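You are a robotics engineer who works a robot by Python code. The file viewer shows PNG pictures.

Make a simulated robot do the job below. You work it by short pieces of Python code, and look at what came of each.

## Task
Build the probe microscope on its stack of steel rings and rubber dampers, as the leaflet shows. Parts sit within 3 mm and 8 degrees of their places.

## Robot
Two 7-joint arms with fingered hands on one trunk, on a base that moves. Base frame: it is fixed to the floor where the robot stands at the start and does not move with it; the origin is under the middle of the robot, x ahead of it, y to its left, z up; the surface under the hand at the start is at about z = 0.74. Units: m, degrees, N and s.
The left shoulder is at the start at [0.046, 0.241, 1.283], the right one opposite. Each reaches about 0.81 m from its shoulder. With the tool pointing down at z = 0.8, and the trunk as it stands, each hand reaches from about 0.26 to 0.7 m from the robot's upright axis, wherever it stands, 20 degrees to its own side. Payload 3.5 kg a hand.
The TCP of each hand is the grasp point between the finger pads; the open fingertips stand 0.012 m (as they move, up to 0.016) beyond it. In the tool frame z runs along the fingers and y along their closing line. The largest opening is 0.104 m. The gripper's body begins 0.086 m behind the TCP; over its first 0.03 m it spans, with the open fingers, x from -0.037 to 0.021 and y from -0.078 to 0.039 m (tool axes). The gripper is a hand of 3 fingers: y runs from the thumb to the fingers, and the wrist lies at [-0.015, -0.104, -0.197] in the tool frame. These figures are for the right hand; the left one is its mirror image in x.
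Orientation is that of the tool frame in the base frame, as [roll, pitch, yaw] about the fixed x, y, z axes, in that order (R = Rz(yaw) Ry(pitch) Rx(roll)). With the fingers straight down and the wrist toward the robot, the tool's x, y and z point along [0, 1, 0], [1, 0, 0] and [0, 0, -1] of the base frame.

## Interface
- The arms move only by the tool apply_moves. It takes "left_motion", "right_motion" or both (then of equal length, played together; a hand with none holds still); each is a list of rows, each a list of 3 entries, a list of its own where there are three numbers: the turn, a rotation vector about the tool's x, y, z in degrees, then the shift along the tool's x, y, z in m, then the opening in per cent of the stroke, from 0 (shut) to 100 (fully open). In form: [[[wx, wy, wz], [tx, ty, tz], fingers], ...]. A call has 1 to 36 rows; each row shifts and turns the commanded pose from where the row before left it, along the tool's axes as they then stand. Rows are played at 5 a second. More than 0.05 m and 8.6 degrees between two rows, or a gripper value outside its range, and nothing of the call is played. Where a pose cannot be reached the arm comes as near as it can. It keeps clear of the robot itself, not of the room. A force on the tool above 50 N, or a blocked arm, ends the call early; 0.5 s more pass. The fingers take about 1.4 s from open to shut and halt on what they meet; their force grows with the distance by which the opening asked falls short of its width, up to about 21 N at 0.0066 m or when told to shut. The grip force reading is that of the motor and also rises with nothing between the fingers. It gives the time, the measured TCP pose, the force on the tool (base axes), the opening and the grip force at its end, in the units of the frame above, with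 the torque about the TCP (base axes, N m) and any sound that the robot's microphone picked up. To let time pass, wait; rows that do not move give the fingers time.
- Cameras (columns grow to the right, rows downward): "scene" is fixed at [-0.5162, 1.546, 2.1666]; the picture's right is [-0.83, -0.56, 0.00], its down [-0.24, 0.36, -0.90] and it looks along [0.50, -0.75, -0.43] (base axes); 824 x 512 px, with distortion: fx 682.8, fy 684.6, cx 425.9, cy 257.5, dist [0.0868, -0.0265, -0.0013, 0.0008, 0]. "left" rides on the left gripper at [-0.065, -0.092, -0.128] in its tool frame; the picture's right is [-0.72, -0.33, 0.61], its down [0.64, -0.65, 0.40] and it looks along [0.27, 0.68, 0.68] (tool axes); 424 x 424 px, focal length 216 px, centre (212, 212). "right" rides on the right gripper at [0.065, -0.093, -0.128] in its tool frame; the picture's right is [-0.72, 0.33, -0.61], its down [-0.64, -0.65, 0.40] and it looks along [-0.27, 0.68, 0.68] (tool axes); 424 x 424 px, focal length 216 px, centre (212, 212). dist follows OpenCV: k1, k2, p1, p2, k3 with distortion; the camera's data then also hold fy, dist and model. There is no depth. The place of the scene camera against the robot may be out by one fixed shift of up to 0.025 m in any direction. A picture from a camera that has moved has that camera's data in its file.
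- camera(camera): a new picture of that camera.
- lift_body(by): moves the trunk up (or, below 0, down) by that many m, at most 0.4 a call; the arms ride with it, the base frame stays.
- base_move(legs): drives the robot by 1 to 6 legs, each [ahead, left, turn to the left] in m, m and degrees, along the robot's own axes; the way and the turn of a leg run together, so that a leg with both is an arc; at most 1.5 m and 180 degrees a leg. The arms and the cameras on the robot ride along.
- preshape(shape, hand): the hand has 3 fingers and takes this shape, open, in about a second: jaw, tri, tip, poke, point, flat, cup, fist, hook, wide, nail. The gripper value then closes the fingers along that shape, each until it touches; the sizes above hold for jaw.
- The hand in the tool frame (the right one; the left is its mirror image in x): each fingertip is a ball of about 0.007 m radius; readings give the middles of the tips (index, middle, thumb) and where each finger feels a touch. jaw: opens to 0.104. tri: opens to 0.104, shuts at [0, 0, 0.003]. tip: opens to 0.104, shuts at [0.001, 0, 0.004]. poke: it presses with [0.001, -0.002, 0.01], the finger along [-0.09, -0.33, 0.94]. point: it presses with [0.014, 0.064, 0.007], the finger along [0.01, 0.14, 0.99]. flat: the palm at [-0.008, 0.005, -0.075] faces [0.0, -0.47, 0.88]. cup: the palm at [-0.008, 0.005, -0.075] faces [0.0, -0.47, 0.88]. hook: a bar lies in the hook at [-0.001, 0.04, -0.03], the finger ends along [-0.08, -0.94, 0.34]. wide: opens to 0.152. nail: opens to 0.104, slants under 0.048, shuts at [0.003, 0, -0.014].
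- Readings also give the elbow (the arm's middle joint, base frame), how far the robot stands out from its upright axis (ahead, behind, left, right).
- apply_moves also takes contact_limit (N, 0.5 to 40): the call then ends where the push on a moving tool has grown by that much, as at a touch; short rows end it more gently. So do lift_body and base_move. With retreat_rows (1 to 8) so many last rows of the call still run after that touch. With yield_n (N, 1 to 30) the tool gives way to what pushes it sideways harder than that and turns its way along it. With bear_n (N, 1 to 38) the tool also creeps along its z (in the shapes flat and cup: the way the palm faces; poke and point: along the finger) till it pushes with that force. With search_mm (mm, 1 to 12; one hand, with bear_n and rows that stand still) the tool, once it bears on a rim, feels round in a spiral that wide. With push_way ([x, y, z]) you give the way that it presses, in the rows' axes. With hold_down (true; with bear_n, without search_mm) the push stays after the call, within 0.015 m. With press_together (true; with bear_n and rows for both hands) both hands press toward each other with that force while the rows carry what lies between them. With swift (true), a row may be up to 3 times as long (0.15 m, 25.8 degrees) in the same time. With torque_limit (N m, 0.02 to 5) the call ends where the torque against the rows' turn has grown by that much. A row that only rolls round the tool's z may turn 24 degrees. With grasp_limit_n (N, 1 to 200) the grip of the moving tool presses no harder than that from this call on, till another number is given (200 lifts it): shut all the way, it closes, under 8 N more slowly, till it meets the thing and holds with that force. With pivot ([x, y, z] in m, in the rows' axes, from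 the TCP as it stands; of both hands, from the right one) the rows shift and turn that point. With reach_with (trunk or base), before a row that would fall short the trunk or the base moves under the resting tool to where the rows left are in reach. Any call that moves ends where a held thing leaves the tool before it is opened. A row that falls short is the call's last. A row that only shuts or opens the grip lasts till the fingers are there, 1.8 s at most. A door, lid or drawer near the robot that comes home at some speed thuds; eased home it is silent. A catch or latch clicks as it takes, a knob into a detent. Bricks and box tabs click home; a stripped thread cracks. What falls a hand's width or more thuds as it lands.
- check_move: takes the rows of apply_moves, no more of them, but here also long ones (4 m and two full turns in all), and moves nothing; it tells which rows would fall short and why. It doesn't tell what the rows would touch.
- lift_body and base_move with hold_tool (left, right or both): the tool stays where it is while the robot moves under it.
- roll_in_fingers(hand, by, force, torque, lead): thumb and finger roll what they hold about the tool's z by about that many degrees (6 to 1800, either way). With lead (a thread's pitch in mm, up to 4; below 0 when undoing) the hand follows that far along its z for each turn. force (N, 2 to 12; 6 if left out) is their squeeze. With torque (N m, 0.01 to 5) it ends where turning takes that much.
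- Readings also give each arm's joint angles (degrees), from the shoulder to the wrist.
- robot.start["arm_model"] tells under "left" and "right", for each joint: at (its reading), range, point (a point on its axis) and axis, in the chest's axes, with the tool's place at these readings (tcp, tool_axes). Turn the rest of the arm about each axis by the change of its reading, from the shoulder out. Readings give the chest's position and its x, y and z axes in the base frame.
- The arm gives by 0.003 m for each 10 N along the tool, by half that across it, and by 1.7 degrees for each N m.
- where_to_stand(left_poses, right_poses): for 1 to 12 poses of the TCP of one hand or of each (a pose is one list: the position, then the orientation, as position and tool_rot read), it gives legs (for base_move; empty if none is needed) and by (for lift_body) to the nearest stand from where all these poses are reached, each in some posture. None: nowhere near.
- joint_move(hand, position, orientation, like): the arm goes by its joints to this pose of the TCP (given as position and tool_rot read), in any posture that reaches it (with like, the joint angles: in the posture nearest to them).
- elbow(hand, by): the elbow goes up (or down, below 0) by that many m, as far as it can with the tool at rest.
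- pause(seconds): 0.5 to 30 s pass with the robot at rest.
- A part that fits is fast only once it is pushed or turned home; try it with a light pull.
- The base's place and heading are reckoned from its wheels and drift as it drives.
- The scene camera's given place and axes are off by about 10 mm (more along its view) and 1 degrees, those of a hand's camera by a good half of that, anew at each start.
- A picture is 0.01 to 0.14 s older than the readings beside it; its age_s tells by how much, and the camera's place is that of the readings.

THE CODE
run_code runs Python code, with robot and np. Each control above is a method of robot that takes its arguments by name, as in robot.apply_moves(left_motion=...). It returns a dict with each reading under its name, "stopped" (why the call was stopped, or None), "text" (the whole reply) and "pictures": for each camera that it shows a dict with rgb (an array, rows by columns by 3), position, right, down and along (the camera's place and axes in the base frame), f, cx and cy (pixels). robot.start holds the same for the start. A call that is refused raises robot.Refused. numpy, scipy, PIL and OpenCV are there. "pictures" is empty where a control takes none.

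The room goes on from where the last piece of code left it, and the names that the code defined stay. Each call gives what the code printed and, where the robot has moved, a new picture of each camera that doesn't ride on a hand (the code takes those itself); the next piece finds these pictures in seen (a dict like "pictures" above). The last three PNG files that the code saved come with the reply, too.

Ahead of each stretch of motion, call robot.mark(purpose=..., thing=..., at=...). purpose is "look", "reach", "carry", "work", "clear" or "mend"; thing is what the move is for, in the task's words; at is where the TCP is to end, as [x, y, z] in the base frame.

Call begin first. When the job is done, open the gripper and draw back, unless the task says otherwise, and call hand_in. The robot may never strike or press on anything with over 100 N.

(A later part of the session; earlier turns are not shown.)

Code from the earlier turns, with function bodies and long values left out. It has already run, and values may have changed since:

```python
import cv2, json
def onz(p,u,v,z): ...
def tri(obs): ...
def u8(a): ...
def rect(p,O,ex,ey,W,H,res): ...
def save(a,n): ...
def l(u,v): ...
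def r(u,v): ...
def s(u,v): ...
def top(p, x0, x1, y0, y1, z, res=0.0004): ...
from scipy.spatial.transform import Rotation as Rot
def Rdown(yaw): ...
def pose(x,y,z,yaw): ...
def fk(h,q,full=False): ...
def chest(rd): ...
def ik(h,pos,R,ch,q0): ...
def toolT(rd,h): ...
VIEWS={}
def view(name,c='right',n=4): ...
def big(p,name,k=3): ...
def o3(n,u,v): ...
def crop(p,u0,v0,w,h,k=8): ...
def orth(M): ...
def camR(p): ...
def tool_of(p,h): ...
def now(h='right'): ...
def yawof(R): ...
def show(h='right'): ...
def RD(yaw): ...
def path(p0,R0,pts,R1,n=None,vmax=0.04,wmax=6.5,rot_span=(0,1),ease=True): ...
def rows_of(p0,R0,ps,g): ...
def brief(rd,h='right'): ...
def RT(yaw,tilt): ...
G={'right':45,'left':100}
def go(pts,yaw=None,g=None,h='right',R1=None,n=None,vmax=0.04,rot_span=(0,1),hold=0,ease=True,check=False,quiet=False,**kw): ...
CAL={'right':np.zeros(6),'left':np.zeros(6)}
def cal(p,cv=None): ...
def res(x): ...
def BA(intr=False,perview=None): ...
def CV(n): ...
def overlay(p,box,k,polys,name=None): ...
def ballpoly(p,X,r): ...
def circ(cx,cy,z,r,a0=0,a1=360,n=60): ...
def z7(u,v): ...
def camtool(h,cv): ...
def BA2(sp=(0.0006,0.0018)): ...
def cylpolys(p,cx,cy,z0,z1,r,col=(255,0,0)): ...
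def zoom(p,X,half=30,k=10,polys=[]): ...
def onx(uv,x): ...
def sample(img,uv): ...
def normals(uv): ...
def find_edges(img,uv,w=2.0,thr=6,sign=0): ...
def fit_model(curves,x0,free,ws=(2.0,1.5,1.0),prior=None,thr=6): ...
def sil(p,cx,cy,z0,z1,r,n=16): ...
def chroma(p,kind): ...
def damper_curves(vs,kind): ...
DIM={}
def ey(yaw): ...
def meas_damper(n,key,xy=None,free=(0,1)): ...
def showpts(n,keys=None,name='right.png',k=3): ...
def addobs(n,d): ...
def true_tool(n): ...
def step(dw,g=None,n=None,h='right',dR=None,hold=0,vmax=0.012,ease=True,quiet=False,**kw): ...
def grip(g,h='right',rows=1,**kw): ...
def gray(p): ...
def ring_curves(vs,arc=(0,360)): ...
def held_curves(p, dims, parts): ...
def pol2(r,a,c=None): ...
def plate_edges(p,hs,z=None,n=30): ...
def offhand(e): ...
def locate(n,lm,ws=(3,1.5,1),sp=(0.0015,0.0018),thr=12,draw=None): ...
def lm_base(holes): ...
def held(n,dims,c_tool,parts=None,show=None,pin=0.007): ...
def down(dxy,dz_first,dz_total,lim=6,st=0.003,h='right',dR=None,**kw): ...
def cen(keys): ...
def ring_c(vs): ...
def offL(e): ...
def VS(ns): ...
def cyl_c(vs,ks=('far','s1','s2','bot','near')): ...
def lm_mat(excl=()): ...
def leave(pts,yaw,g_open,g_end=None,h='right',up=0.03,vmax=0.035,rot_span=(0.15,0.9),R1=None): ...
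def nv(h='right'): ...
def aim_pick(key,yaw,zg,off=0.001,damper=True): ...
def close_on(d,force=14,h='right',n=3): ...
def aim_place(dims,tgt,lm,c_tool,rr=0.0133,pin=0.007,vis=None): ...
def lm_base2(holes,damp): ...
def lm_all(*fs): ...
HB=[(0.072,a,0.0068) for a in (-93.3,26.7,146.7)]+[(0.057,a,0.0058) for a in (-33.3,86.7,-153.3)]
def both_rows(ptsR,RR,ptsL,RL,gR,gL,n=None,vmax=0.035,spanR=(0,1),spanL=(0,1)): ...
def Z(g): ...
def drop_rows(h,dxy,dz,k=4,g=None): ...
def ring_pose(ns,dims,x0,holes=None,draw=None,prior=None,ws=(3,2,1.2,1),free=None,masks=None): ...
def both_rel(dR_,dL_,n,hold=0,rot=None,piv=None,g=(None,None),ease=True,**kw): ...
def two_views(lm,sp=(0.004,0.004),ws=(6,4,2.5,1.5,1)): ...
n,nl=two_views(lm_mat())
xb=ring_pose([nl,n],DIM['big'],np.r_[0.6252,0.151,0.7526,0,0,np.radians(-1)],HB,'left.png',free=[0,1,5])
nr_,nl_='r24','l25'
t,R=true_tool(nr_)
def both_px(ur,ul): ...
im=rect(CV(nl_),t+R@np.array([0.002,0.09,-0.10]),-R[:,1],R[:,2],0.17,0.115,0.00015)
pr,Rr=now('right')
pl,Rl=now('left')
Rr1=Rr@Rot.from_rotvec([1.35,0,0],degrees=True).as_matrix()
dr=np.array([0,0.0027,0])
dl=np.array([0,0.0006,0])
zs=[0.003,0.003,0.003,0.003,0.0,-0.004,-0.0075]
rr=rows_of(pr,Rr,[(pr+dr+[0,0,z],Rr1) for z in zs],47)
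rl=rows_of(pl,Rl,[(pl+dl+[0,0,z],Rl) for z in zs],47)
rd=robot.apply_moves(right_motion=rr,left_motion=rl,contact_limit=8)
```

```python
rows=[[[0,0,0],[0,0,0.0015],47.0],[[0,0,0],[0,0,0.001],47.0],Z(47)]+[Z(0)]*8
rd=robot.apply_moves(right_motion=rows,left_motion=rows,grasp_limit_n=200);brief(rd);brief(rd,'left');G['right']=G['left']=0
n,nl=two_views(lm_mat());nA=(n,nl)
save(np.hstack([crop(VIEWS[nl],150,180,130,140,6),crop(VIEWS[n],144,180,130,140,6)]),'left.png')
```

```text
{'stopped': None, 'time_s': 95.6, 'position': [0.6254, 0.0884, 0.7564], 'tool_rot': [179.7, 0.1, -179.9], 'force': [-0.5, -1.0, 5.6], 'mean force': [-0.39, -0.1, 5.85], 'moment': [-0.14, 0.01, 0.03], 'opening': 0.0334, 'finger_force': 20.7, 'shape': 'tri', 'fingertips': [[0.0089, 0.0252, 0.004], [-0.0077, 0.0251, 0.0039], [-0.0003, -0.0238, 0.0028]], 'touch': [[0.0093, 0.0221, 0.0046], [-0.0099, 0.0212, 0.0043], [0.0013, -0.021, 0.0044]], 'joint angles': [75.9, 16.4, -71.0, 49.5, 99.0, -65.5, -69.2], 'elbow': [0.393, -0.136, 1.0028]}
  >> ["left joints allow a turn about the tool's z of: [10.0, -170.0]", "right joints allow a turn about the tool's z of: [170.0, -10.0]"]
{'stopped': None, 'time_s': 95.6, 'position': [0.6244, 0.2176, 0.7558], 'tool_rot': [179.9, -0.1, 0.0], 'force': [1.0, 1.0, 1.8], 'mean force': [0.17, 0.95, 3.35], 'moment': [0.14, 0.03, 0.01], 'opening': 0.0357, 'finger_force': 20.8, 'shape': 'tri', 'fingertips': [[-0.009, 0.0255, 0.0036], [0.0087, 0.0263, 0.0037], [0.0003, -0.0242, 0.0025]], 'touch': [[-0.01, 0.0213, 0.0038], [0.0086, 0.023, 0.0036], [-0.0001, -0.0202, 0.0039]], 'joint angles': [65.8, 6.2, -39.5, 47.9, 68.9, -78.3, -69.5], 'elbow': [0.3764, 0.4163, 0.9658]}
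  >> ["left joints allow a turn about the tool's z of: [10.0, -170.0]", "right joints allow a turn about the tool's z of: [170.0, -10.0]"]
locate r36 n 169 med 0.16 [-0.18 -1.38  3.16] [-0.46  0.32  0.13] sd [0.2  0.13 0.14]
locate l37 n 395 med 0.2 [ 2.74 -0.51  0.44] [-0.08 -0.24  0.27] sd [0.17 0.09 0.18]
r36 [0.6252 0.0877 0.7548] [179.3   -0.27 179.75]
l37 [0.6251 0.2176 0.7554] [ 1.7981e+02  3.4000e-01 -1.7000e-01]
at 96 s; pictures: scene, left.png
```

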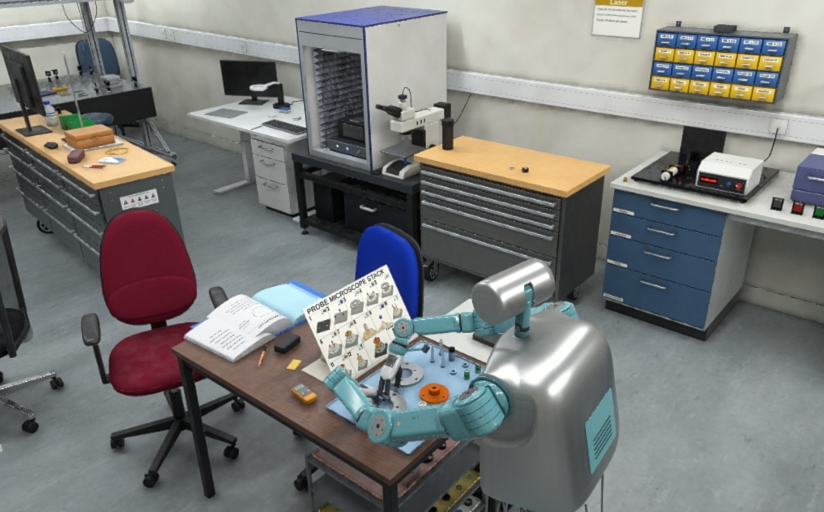

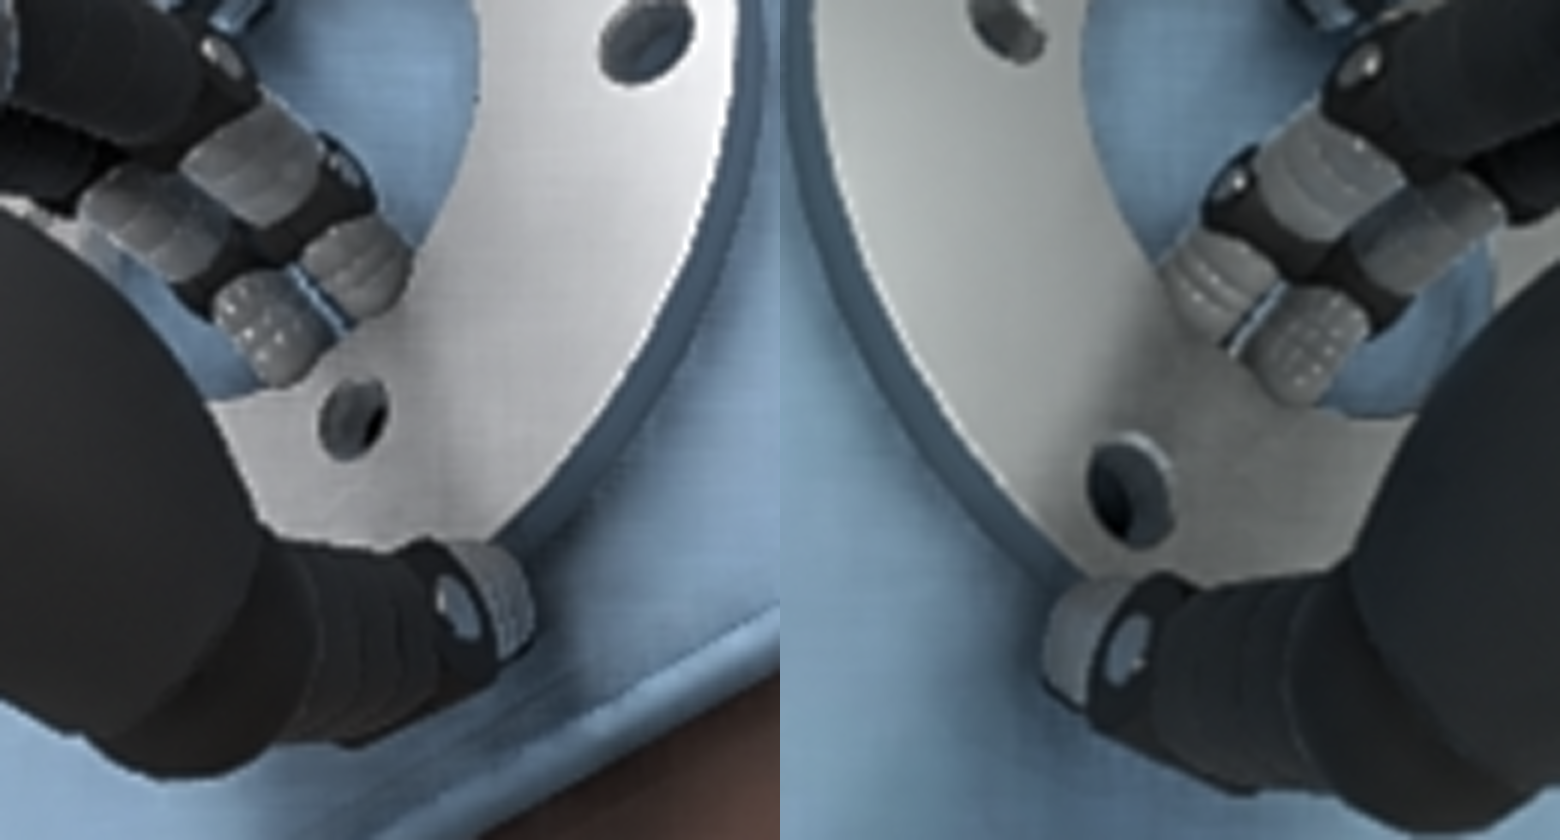

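```python
robot.mark(purpose='carry',thing='large steel ring',at=[0.6252,0.088,0.76])
rd=both_rel([0,0,0.0072],[0,0,0.0065],5,hold=3)
if rd['stopped'] is None:
    n1=nv();l1_=nv('left')
    rd=robot.pause(seconds=2.0);brief(rd);brief(rd,'left')
    n,nl=two_views(lm_mat())
    for a,b in ((l1_,n1),(nl,n)):
        locate(a,lm_mat(),ws=(6,4,2.5,1.5,1),sp=(0.004,0.004));locate(b,lm_mat(),ws=(6,4,2.5,1.5,1),sp=(0.004,0.004))
        zz=(true_tool(a)[0][2]+true_tool(b)[0][2])/2
        xb=ring_pose([a,b],DIM['big'],np.r_[0.6247,0.1525,zz-0.003,0,0,np.radians(-0.5)],HB,'left.png');print('tcp z',zz,'rel',xb[2]-zz)
    xa=ring_pose([nA[1],nA[0]],DIM['big'],np.r_[0.6247,0.1525,0.7525,0,0,np.radians(-0.5)],HB)
```

```text
{'stopped': None, 'time_s': 97.3, 'position': [0.6265, 0.0877, 0.7647], 'tool_rot': [179.5, 0.2, -180.0], 'force': [-0.1, 1.4, 3.2], 'mean force': [-0.8, 1.12, 3.57], 'moment': [-0.05, 0.0, -0.07], 'opening': 0.025, 'finger_force': 20.7, 'shape': 'tri', 'fingertips': [[0.0085, 0.0199, 0.0039], [-0.0082, 0.0225, 0.0037], [-0.0012, -0.0182, 0.0018]], 'touch': [[0.0122, 0.0199, 0.0117], [-0.0125, 0.0211, 0.0108], [-0.0061, -0.0193, 0.0097]], 'joint angles': [76.2, 17.2, -70.8, 51.3, 98.8, -65.7, -67.9], 'elbow': [0.3939, -0.1391, 1.0073]}
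  >> ["left joints allow a turn about the tool's z of: [10.0, -170.0]", "right joints allow a turn about the tool's z of: [180.0, -10.0]"]
{'stopped': None, 'time_s': 97.3, 'position': [0.6255, 0.217, 0.764], 'tool_rot': [179.5, 0.0, 0.2], 'force': [2.2, -0.6, 2.5], 'mean force': [1.27, -0.71, 2.3], 'moment': [-0.05, 0.0, 0.17], 'opening': 0.0291, 'finger_force': 20.9, 'shape': 'tri', 'fingertips': [[-0.0082, 0.0221, 0.003], [0.0078, 0.0241, 0.0028], [-0.0012, -0.0174, 0.0021]], 'touch': [[-0.011, 0.022, 0.0118], [0.0073, 0.0228, 0.0113], [0.004, -0.0183, 0.0099]], 'joint angles': [65.8, 6.4, -39.3, 49.1, 69.0, -78.8, -68.5], 'elbow': [0.3789, 0.4211, 0.9652]}
  >> ["left joints allow a turn about the tool's z of: [10.0, -170.0]", "right joints allow a turn about the tool's z of: [180.0, -10.0]"]
{'stopped': None, 'time_s': 99.3, 'position': [0.6265, 0.0877, 0.7647], 'tool_rot': [179.5, 0.2, 179.8], 'force': [-0.1, 1.3, 3.2], 'mean force': [-0.21, 1.39, 3.32], 'moment': [-0.04, -0.03, -0.09], 'opening': 0.025, 'finger_force': 20.7, 'shape': 'tri', 'fingertips': [[0.0085, 0.0199, 0.0039], [-0.0082, 0.0225, 0.0037], [-0.0012, -0.0168, 0.0021]], 'touch': [[0.0121, 0.0199, 0.0121], [-0.0119, 0.0206, 0.0113], [-0.0074, -0.0201, 0.0103]], 'joint angles': [76.2, 17.3, -70.8, 51.4, 98.8, -65.7, -67.8], 'elbow': [0.3939, -0.1391, 1.0073]}
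{'stopped': None, 'time_s': 99.3, 'position': [0.6255, 0.2171, 0.764], 'tool_rot': [179.5, 0.0, 0.2], 'force': [0.6, -0.6, 2.4], 'mean force': [1.19, -0.18, 2.79], 'moment': [-0.04, -0.03, 0.17], 'opening': 0.0286, 'finger_force': 21.3, 'shape': 'tri', 'fingertips': [[-0.0082, 0.0221, 0.003], [0.0078, 0.0241, 0.0028], [-0.0012, -0.0174, 0.0021]], 'touch': [[-0.0118, 0.022, 0.0108], [0.0061, 0.0225, 0.0108], [0.0036, -0.0187, 0.0105]], 'joint angles': [65.8, 6.5, -39.2, 49.2, 69.0, -78.8, -68.5], 'elbow': [0.3789, 0.4211, 0.9652]}
locate r40 n 176 med 0.14 [-1.17 -2.45  2.36] [-0.34  0.3   0.13] sd [0.22 0.14 0.13]
locate l41 n 404 med 0.23 [2.45 0.62 0.07] [-0.05 -0.28  0.3 ] sd [0.18 0.1  0.19]
r40 [0.6249 0.0878 0.7616] [179.19  -0.24 179.64]
l41 [0.6256 0.2166 0.7614] [1.7942e+02 4.1000e-01 1.0000e-02]
locate l39 n 402 med 0.21 [ 2.19  0.69 -0.16] [-0.01 -0.21  0.31] sd [0.18 0.1  0.19]
locate r38 n 174 med 0.13 [-1.2  -2.41  2.34] [-0.34  0.32  0.13] sd [0.21 0.14 0.13]
ring [0.6249 0.1547 0.757 ] tilt [-0.24 -1.2 ] spin 0.07 (182, 0.25)
tcp z 0.7615793945419193 rel -0.004565482649358854
locate l41 n 402 med 0.22 [2.38 0.57 0.07] [-0.06 -0.27  0.29] sd [0.17 0.09 0.18]
locate r40 n 175 med 0.15 [-1.28 -2.42  2.36] [-0.32  0.34  0.13] sd [0.21 0.14 0.14]
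ring [0.6247 0.1558 0.7562] tilt [0.96 0.38] spin -0.33 (198, 0.27)
tcp z 0.7614506702593398 rel -0.005279119406833899
ring [0.6247 0.1523 0.7521] tilt [-0.25  0.34] spin -0.6 (291, 0.2)
at 99 s; pictures: scene, left.png
```

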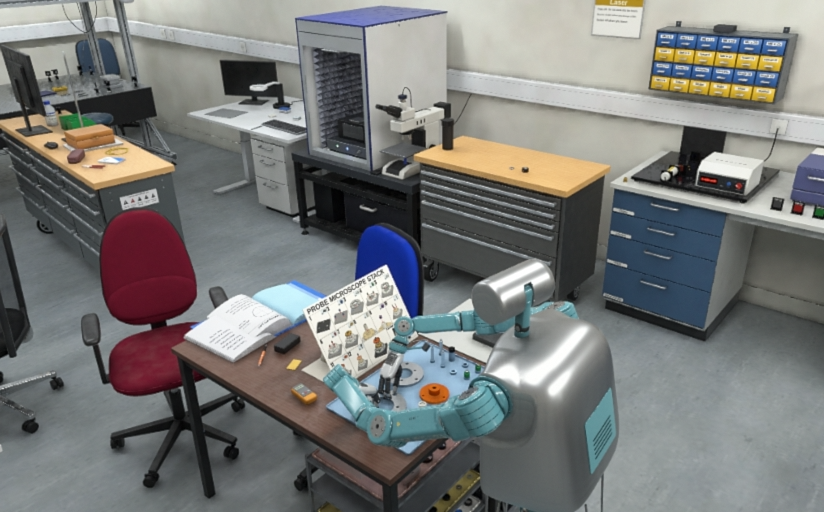

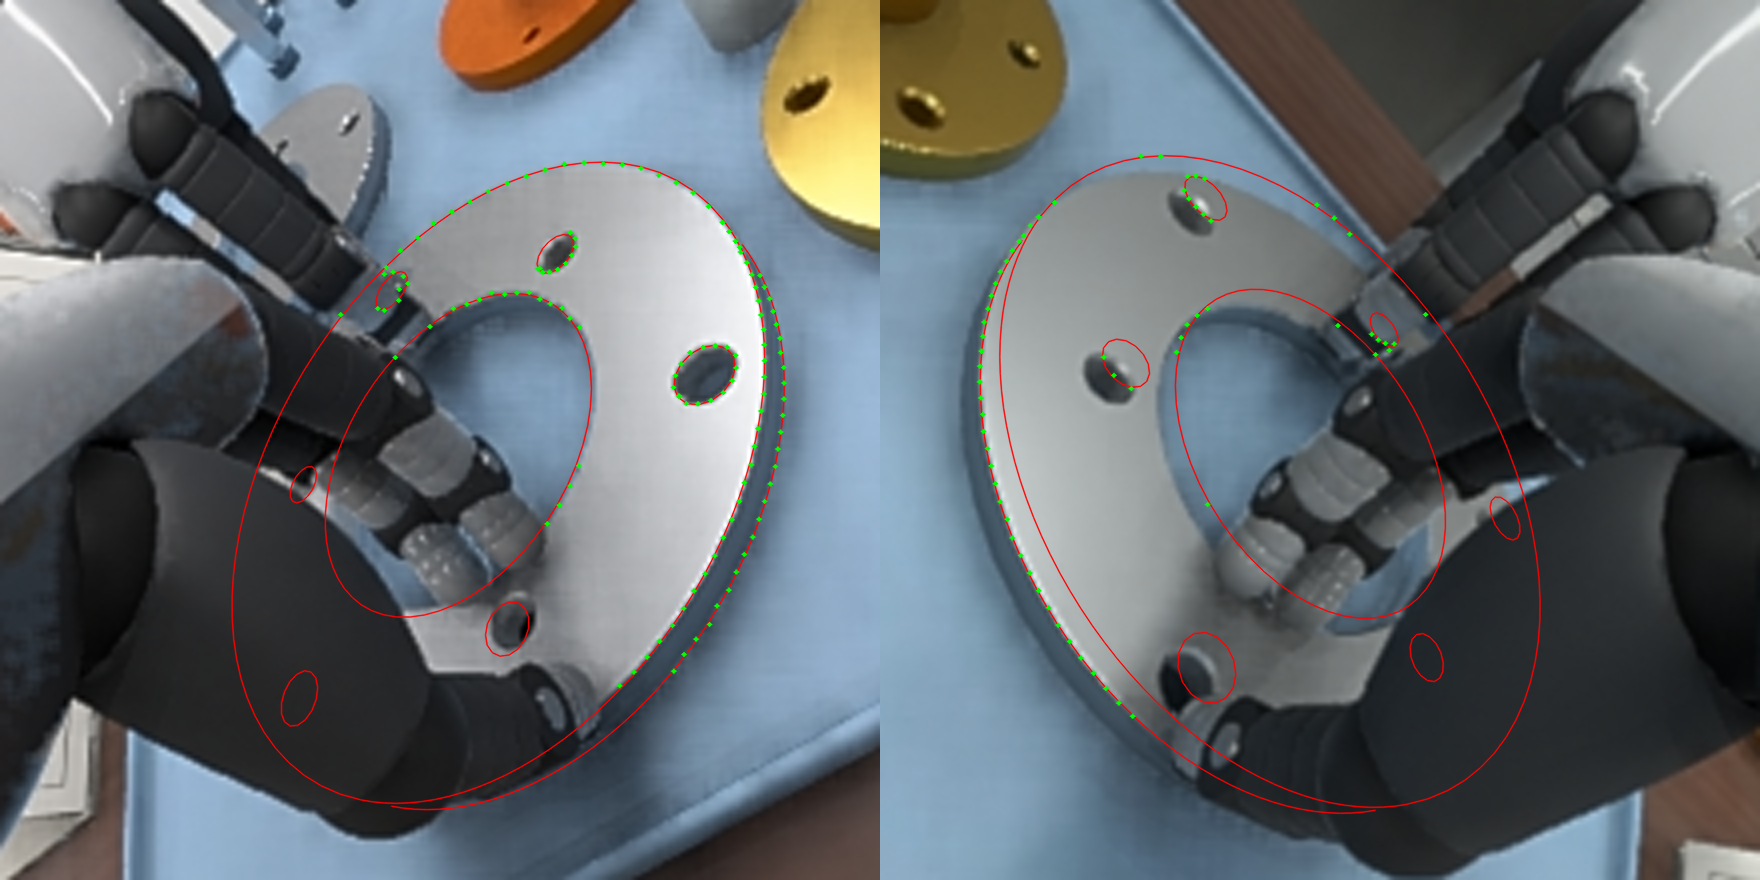

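```python
robot.mark(purpose='mend',thing='large steel ring',at=[0.618,0.075,0.775])
mo={}
for h,d,dy in (('right',[-0.0055,-0.012,0.016],-6),('left',[0.0,0.022,0.024],-6)):
    p0,R0=now(h);R1=Rot.from_rotvec([0,0,dy],degrees=True).as_matrix()@R0
    ps=[(p0+[0,0,0.001],R0),(p0+[0,0,0.006],R0)]+path(p0+[0,0,0.006],R0,[p0+d],R1,n=4)
    mo[h+'_motion']=rows_of(p0,R0,ps,42)
rd=robot.apply_moves(**mo);brief(rd);brief(rd,'left')
rd=robot.preshape(shape='nail',hand='right')
rd=grip(46)
n,nl=two_views(lm_mat())
xb=ring_pose([nl,n],DIM['big'],np.r_[0.6247,0.1525,0.7525,0,0,np.radians(-0.5)],HB,'left.png',free=[0,1,5])
```

```text
{'stopped': None, 'time_s': 101.0, 'position': [0.6212, 0.0753, 0.7767], 'tool_rot': [180.0, 0.1, 174.1], 'force': [0.5, 0.9, 0.4], 'moment': [0.02, -0.01, 0.03], 'opening': 0.0427, 'finger_force': 0.1, 'shape': 'tri', 'fingertips': [[0.0086, 0.0297, 0.0043], [-0.0088, 0.0289, 0.0044], [-0.0002, -0.0295, 0.0026]], 'joint angles': [75.7, 23.4, -71.1, 62.0, 95.9, -62.5, -57.1], 'elbow': [0.3864, -0.1757, 1.0057]}
  >> ["left joints allow a turn about the tool's z of: [10.0, -180.0]", "right joints allow a turn about the tool's z of: [180.0, -30.0]"]
{'stopped': None, 'time_s': 101.0, 'position': [0.6238, 0.239, 0.7852], 'tool_rot': [179.4, -0.1, -6.0], 'force': [1.1, 0.1, -0.8], 'moment': [-0.02, -0.03, 0.0], 'opening': 0.0432, 'finger_force': 0.1, 'shape': 'tri', 'fingertips': [[-0.0098, 0.0288, 0.0042], [0.0092, 0.0282, 0.0043], [-0.0003, -0.0299, 0.0026]], 'joint angles': [68.6, 8.1, -38.5, 48.4, 71.8, -85.1, -74.2], 'elbow': [0.3851, 0.429, 0.9797]}
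  >> ["left joints allow a turn about the tool's z of: [10.0, -180.0]", "right joints allow a turn about the tool's z of: [180.0, -30.0]"]
{'stopped': None, 'time_s': 103.7, 'position': [0.6211, 0.0756, 0.7767], 'tool_rot': [179.9, 0.1, 174.1], 'force': [0.1, 0.3, 0.1], 'mean force': [-0.23, -0.06, -0.01], 'moment': [0.03, -0.02, 0.0], 'opening': 0.0464, 'finger_force': 0.1, 'shape': 'nail', 'fingertips': [[0.0009, 0.0274, -0.0119], [-0.0092, -0.0038, -0.048], [0.0013, -0.0277, -0.014]], 'joint angles': [75.7, 23.4, -71.0, 61.9, 96.0, -62.6, -57.2], 'elbow': [0.3822, -0.1728, 1.0051]}
  >> ["right joints allow a turn about the tool's z of: [180.0, -30.0]"]
locate r42 n 162 med 0.17 [ 0.98 -1.06  1.26] [-0.33  0.13  0.06] sd [0.19 0.16 0.16]
locate l43 n 408 med 0.19 [ 2.27 -0.6   1.12] [-0.12 -0.27  0.19] sd [0.24 0.1  0.24]
r42 [0.6197 0.0745 0.7751] [ 1.7949e+02 -4.0000e-02  1.7406e+02]
l43 [0.6253 0.2385 0.7842] [179.52   0.31  -6.09]
ring [0.6246 0.1521 0.7525] tilt [0. 0.] spin -0.2 (321, 0.23)
at 104 s; pictures: scene, left.png
```

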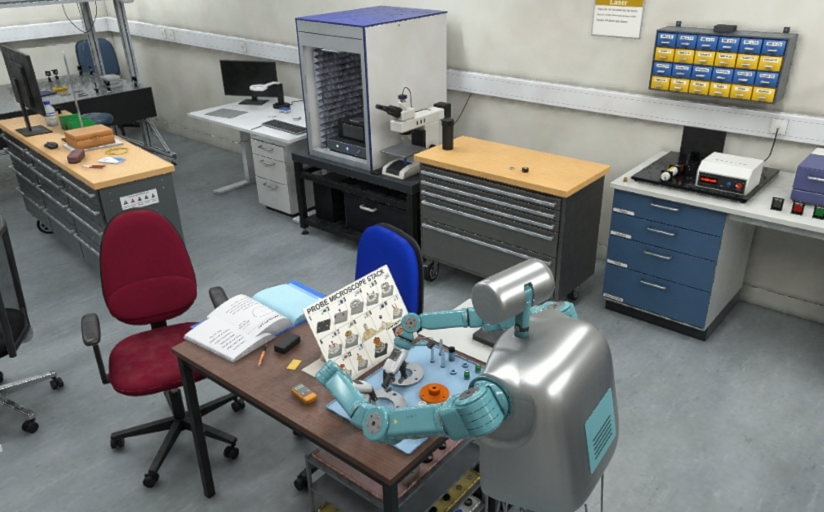

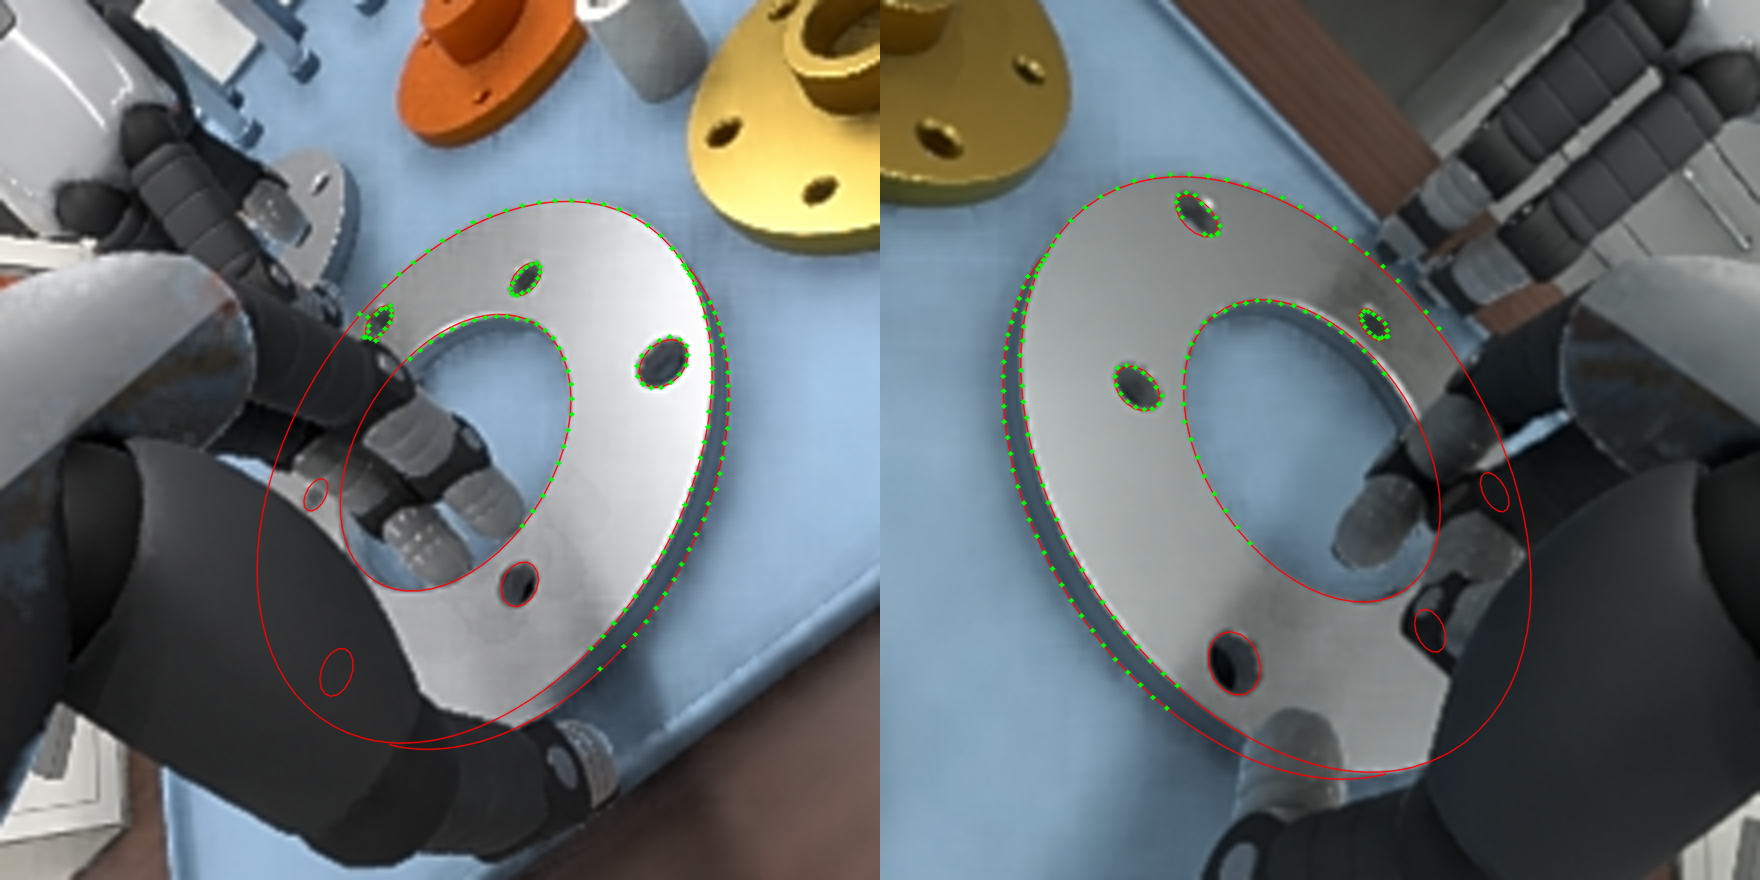

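```python
rd=robot.pause(seconds=0.5);brief(rd)
n=nv()
ct=camtool('right',CAL['right']);ims=[]
for k,fts in [('r24',[[0.0017,0.0273,-0.0144],[0.0005,-0.0291,-0.0143]]),(n,[rd['right_fingertips'][0],rd['right_fingertips'][2]])]:
    ims.append(overlay(VIEWS[k],(175,175,110,160),7,[(ballpoly(ct,np.array(f),0.0067),(255,0,0)) for f in fts]))
save(np.hstack(ims),'right.png')
```

```text
{'stopped': None, 'time_s': 104.2, 'position': [0.6211, 0.0756, 0.7767], 'tool_rot': [179.9, 0.1, 174.1], 'force': [0.2, 0.0, -0.2], 'mean force': [0.21, 0.58, -0.58], 'moment': [-0.01, -0.02, 0.02], 'opening': 0.0477, 'finger_force': 0.1, 'shape': 'nail', 'fingertips': [[0.0007, 0.0316, -0.0144], [-0.0094, -0.004, -0.047], [0.0016, -0.0312, -0.0129]], 'joint angles': [75.7, 23.4, -71.0, 61.9, 96.0, -62.6, -57.2], 'elbow': [0.3822, -0.1728, 1.0051]}
at 104 s; pictures: scene, right.png
```

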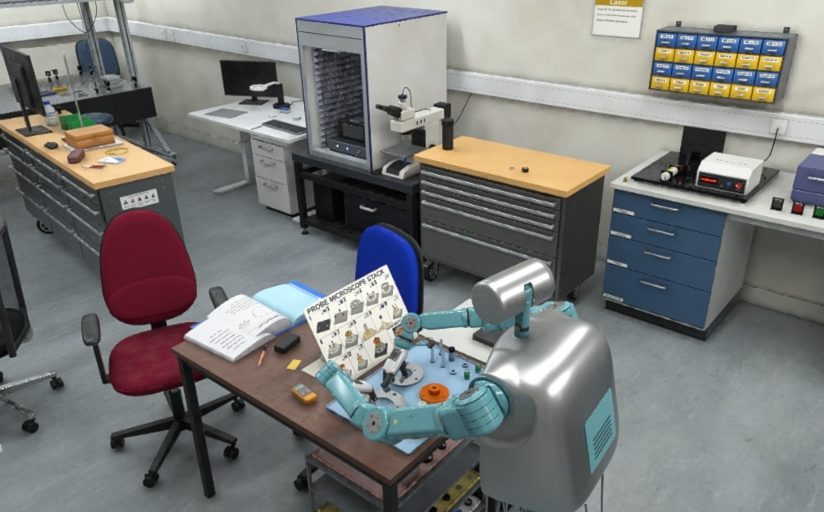

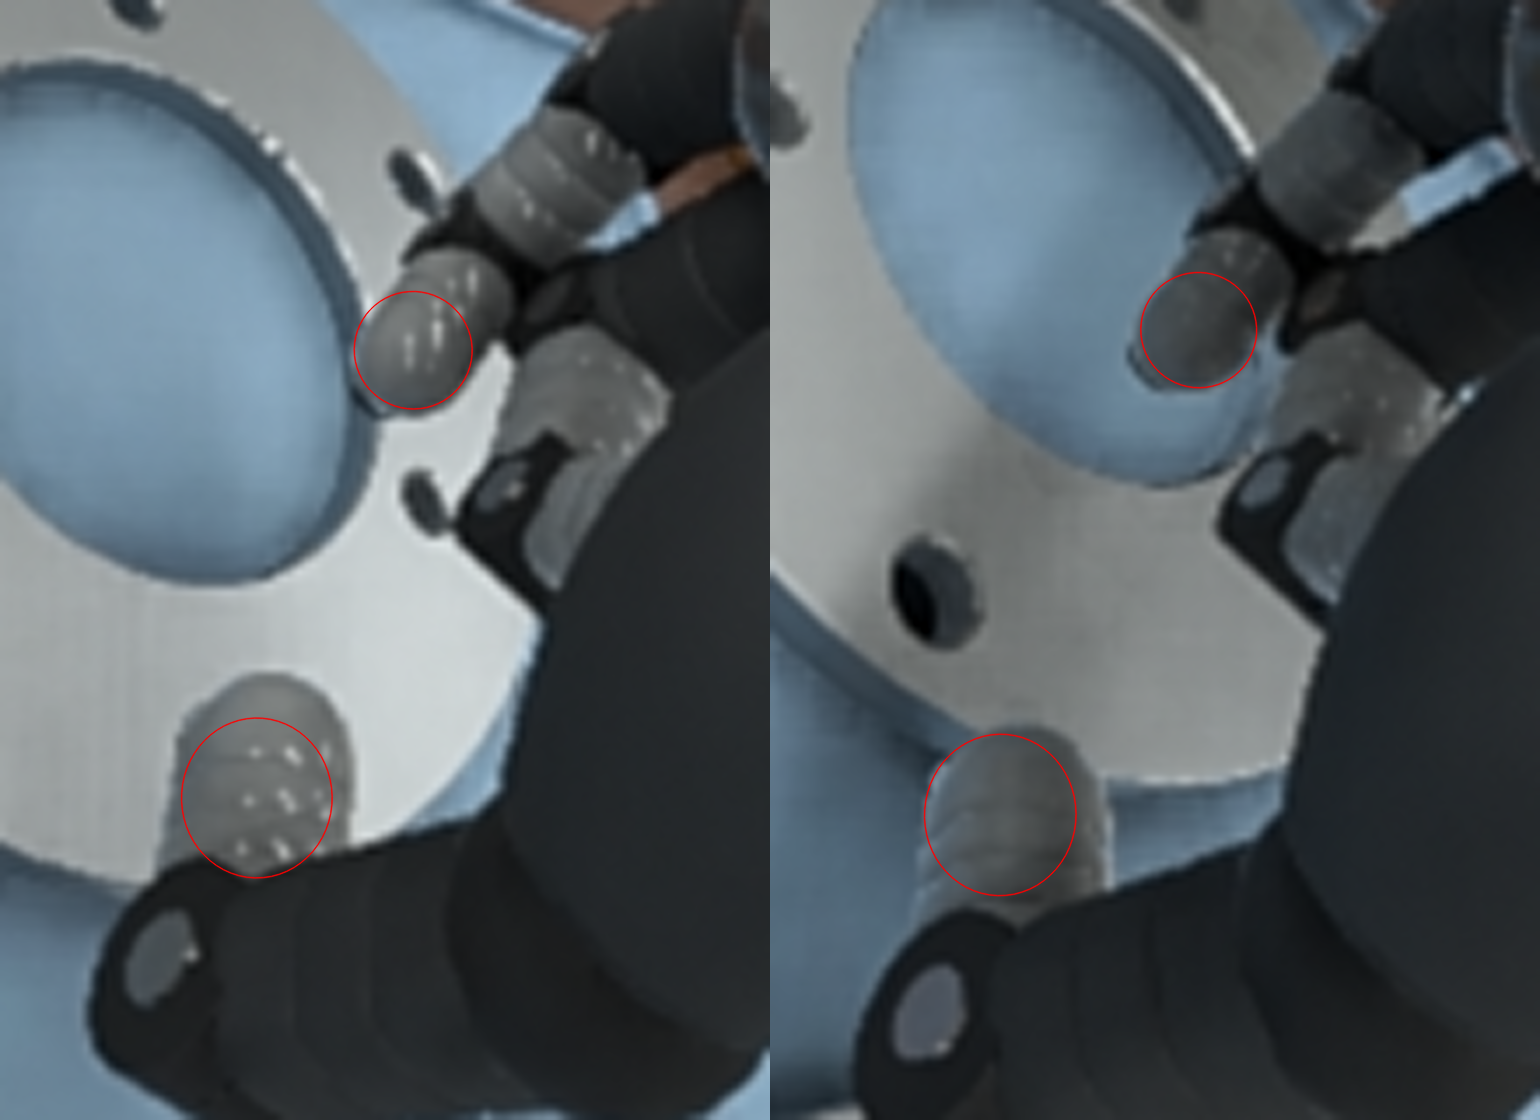

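```python
robot.mark(purpose='mend',thing='large steel ring',at=[0.6188,0.0877,0.736])
G['right']=46
rd=step([[-0.0007,0.010,-0.008],[-0.0009,0.0132,-0.022]],n=4)
n=nv();locate(n,lm_mat(),ws=(6,4,2.5,1.5,1),sp=(0.004,0.004));t,R=true_tool(n);print(t)
rd=down(np.array([0.6188,0.0877])-t[:2],0.006,t[2]-0.7335,lim=4,st=0.003)
n,nl=two_views(lm_mat())
save(np.hstack([crop(VIEWS[nl],120,110,130,140,6),crop(VIEWS[n],160,180,130,140,6)]),'left.png')
```

```text
{'stopped': None, 'time_s': 105.4, 'position': [0.6193, 0.0884, 0.7551], 'tool_rot': [179.9, 0.2, 174.2], 'force': [-0.6, 0.0, -0.7], 'moment': [-0.05, -0.02, -0.02], 'opening': 0.0477, 'finger_force': 0.1, 'shape': 'nail', 'fingertips': [[0.0007, 0.0316, -0.0144], [-0.0094, -0.004, -0.047], [0.0016, -0.0312, -0.0129]], 'joint angles': [74.0, 20.4, -71.3, 58.7, 94.9, -60.7, -58.6], 'elbow': [0.3824, -0.1581, 0.9952]}
  >> ["right joints allow a turn about the tool's z of: [170.0, -20.0]"]
  at [0.6185 0.0903 0.7552] err mm [-1.5  2.3  1.2] rot err [ 0.08 -0.08  0.06]
locate r45 n 147 med 0.14 [-0.58 -1.81  1.45] [-0.28  0.21  0.07] sd [0.16 0.13 0.11]
[0.61863845 0.08900122 0.75398232]
{'stopped': "stopped in row 7 (right hand): the force on the tool changed by as much as was asked; the commanded pose now lies on the row's line, as far along as the tool got", 'time_s': 107.5, 'position': [0.6204, 0.0882, 0.739], 'tool_rot': [179.9, 0.1, 174.1], 'force': [-1.0, 0.3, 1.0], 'moment': [0.0, -0.01, 0.02], 'opening': 0.0476, 'finger_force': 0.0, 'shape': 'nail', 'fingertips': [[0.0007, 0.0316, -0.0144], [-0.0094, -0.004, -0.047], [0.0016, -0.0312, -0.0129]], 'joint angles': [72.6, 19.2, -70.8, 55.8, 94.8, -60.0, -61.1], 'elbow': [0.3794, -0.1488, 0.9871]}
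  >> ["right joints allow a turn about the tool's z of: [170.0, -20.0]", "stopped in row 7 (right hand): the force on the tool changed by as much as was asked; the commanded pose now lies on the row's line, as far along as the tool got"]
  moved mm [  1.3  -2.1 -16.9] at [0.6198 0.0882 0.7383]
locate r46 n 135 med 0.14 [ 0.34 -1.48  1.03] [-0.41  0.14  0.04] sd [0.18 0.1  0.09]
locate l47 n 401 med 0.18 [ 2.11 -0.55  0.92] [-0.09 -0.24  0.19] sd [0.23 0.11 0.26]
r46 [0.6191 0.0876 0.7378] [1.7950e+02 1.0000e-02 1.7405e+02]
l47 [0.6252 0.2385 0.7844] [179.54   0.28  -6.09]
at 107 s; pictures: scene, left.png
```

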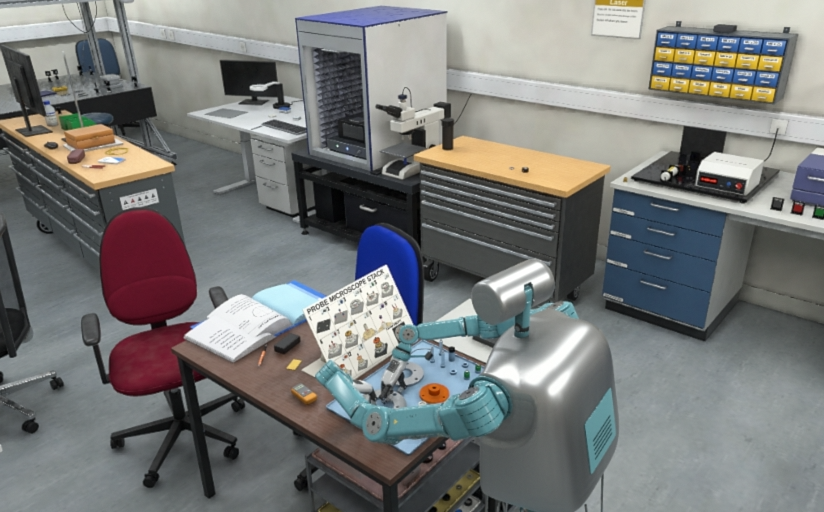

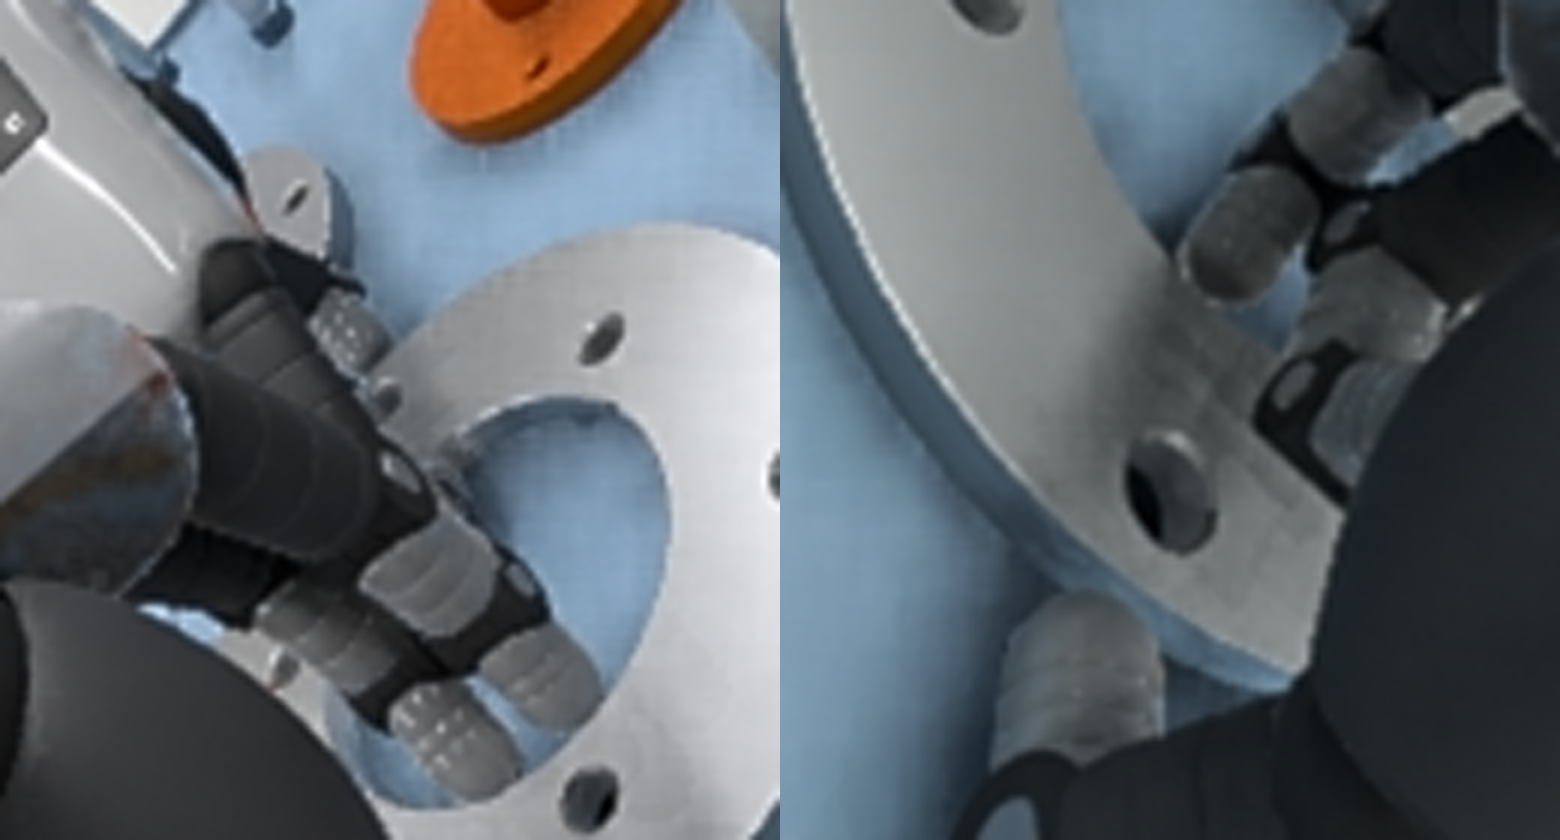

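```python
rd=robot.apply_moves(right_motion=[[[0,0,0],[0,0,0.0018],46.0],Z(46),Z(46)]);brief(rd)
rd=robot.apply_moves(right_motion=[Z(0)]*8,grasp_limit_n=200);brief(rd);G['right']=0
n,nl=two_views(lm_mat())
save(np.hstack([crop(VIEWS[nl],120,110,130,140,6),crop(VIEWS[n],160,180,130,140,6)]),'left.png')
```

```text
{'stopped': None, 'time_s': 108.1, 'position': [0.6205, 0.0882, 0.7388], 'tool_rot': [179.9, 0.2, 174.1], 'force': [-0.1, -0.5, 3.9], 'mean force': [-0.45, -0.33, 3.78], 'moment': [-0.03, -0.03, 0.02], 'opening': 0.0472, 'finger_force': 0.0, 'shape': 'nail', 'fingertips': [[0.0007, 0.0316, -0.0144], [-0.0094, -0.004, -0.047], [0.0016, -0.0312, -0.0129]], 'touch': [[0.0051, 0.0283, -0.006], None, [-0.0016, -0.0263, -0.0057]], 'joint angles': [72.6, 19.1, -70.7, 55.6, 94.8, -60.0, -61.2], 'elbow': [0.3806, -0.1504, 0.9915]}
  >> ["right joints allow a turn about the tool's z of: [170.0, -20.0]"]
{'stopped': None, 'time_s': 110.0, 'position': [0.6204, 0.0877, 0.739], 'tool_rot': [179.8, 0.1, 174.2], 'force': [-0.1, 0.2, 2.2], 'mean force': [0.61, 0.31, 2.71], 'moment': [0.05, -0.02, 0.01], 'opening': 0.0354, 'finger_force': 20.5, 'shape': 'nail', 'fingertips': [[0.0024, 0.0244, -0.0139], [-0.0092, -0.0028, -0.0556], [0.0014, -0.0255, -0.0158]], 'touch': [[-0.0009, 0.0205, -0.0104], None, [-0.0011, -0.0212, -0.0103]], 'joint angles': [72.5, 19.1, -70.7, 55.5, 94.9, -60.0, -61.4], 'elbow': [0.382, -0.1493, 0.9874]}
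  >> ["right joints allow a turn about the tool's z of: [170.0, -20.0]"]
locate r48 n 136 med 0.17 [-1.45 -1.87  2.02] [-0.27  0.2   0.14] sd [0.19 0.1  0.09]
locate l49 n 398 med 0.18 [ 2.35 -0.6   0.96] [-0.09 -0.28  0.21] sd [0.24 0.11 0.26]
r48 [0.6192 0.0879 0.7369] [ 1.7940e+02 -5.0000e-02  1.7411e+02]
l49 [0.6252 0.2385 0.7844] [179.54   0.3   -6.1 ]
at 110 s; pictures: scene, left.png
```

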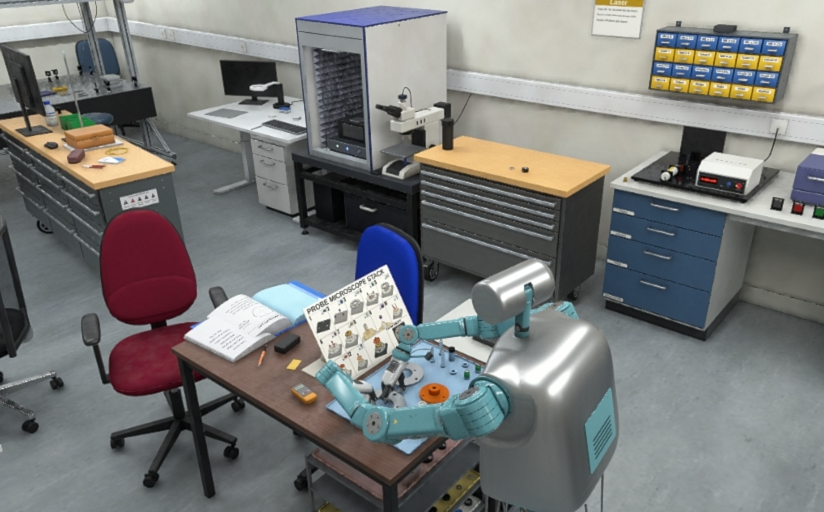

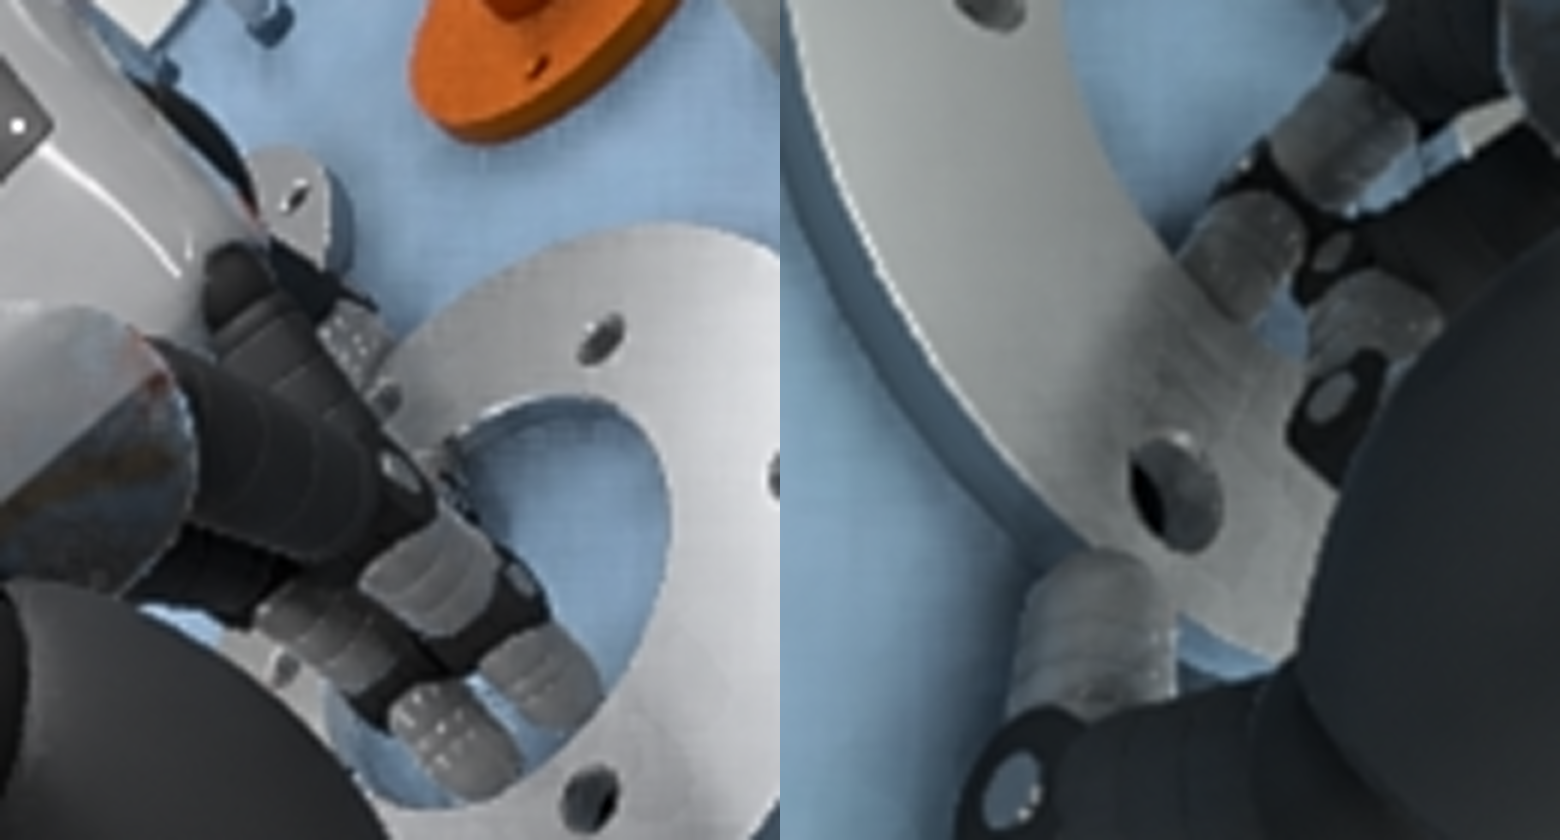

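```python
robot.mark(purpose='mend',thing='large steel ring',at=[0.6192,0.088,0.741])
rows=[[[-0.25,0,0],[0,0,-0.0014],0.0]]*4+[Z(0)]*3
rd=robot.apply_moves(right_motion=rows);brief(rd)
n1=nv()
if rd['stopped'] is None:
    for i in range(2):
        rd=robot.pause(seconds=1.5);brief(rd)
n=nv()
for k in (n1,n):
    locate(k,lm_mat(),ws=(6,4,2.5,1.5,1),sp=(0.004,0.004));print(true_tool(k)[0])
save(np.hstack([crop(VIEWS[k],160,180,130,140,4) for k in ('r48',n1,n)]),'right.png')
```

```text
{'stopped': None, 'time_s': 111.5, 'position': [0.6191, 0.0866, 0.7391], 'tool_rot': [178.9, 0.0, 174.1], 'force': [0.0, -0.6, -7.7], 'mean force': [-0.05, 0.6, -7.16], 'moment': [-0.07, 0.0, -0.05], 'opening': 0.0339, 'finger_force': 21.2, 'shape': 'nail', 'fingertips': [[0.0018, 0.025, -0.0131], [-0.0084, -0.0028, -0.0583], [0.0015, -0.0264, -0.0135]], 'touch': [[0.0006, 0.0202, -0.0092], None, [0.0001, -0.021, -0.0089]], 'joint angles': [72.1, 19.7, -70.0, 56.2, 95.3, -60.0, -61.6], 'elbow': [0.3831, -0.152, 0.9854]}
  >> ["right joints allow a turn about the tool's z of: [170.0, -20.0]"]
{'stopped': None, 'time_s': 113.0, 'position': [0.6191, 0.0867, 0.7393], 'tool_rot': [178.8, 0.0, 174.1], 'force': [0.3, -0.6, -8.3], 'mean force': [0.43, -1.26, -7.22], 'moment': [-0.07, 0.03, -0.01], 'opening': 0.0337, 'finger_force': 21.0, 'shape': 'nail', 'fingertips': [[0.0023, 0.0235, -0.0127], [-0.0084, -0.0028, -0.0583], [0.0015, -0.0264, -0.0135]], 'touch': [[-0.0003, 0.0199, -0.0095], None, [0.0003, -0.0214, -0.0095]], 'joint angles': [72.1, 19.7, -70.0, 56.3, 95.4, -60.0, -61.6], 'elbow': [0.379, -0.152, 0.9885]}
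{'stopped': None, 'time_s': 114.5, 'position': [0.6191, 0.0868, 0.7393], 'tool_rot': [178.8, 0.0, 174.1], 'force': [0.3, -1.8, -7.0], 'mean force': [-0.11, -1.41, -7.4], 'moment': [-0.04, 0.01, -0.06], 'opening': 0.0337, 'finger_force': 21.1, 'shape': 'nail', 'fingertips': [[0.0023, 0.0235, -0.0127], [-0.0084, -0.0028, -0.0583], [0.0015, -0.0264, -0.0135]], 'touch': [[-0.0006, 0.0194, -0.0105], None, [0.0005, -0.0204, -0.0085]], 'joint angles': [72.1, 19.7, -70.0, 56.3, 95.4, -60.0, -61.6], 'elbow': [0.3804, -0.1517, 0.9863]}
locate r50 n 134 med 0.15 [-1.31 -0.73  2.37] [-0.48  0.08 -0.  ] sd [0.18 0.1  0.1 ]
[0.61922139 0.08698389 0.73869251]
locate r51 n 137 med 0.13 [-1.22 -0.51  2.04] [-0.39  0.16 -0.02] sd [0.16 0.1  0.09]
[0.6189607  0.08727557 0.73887665]
at 115 s; pictures: scene, right.png
```

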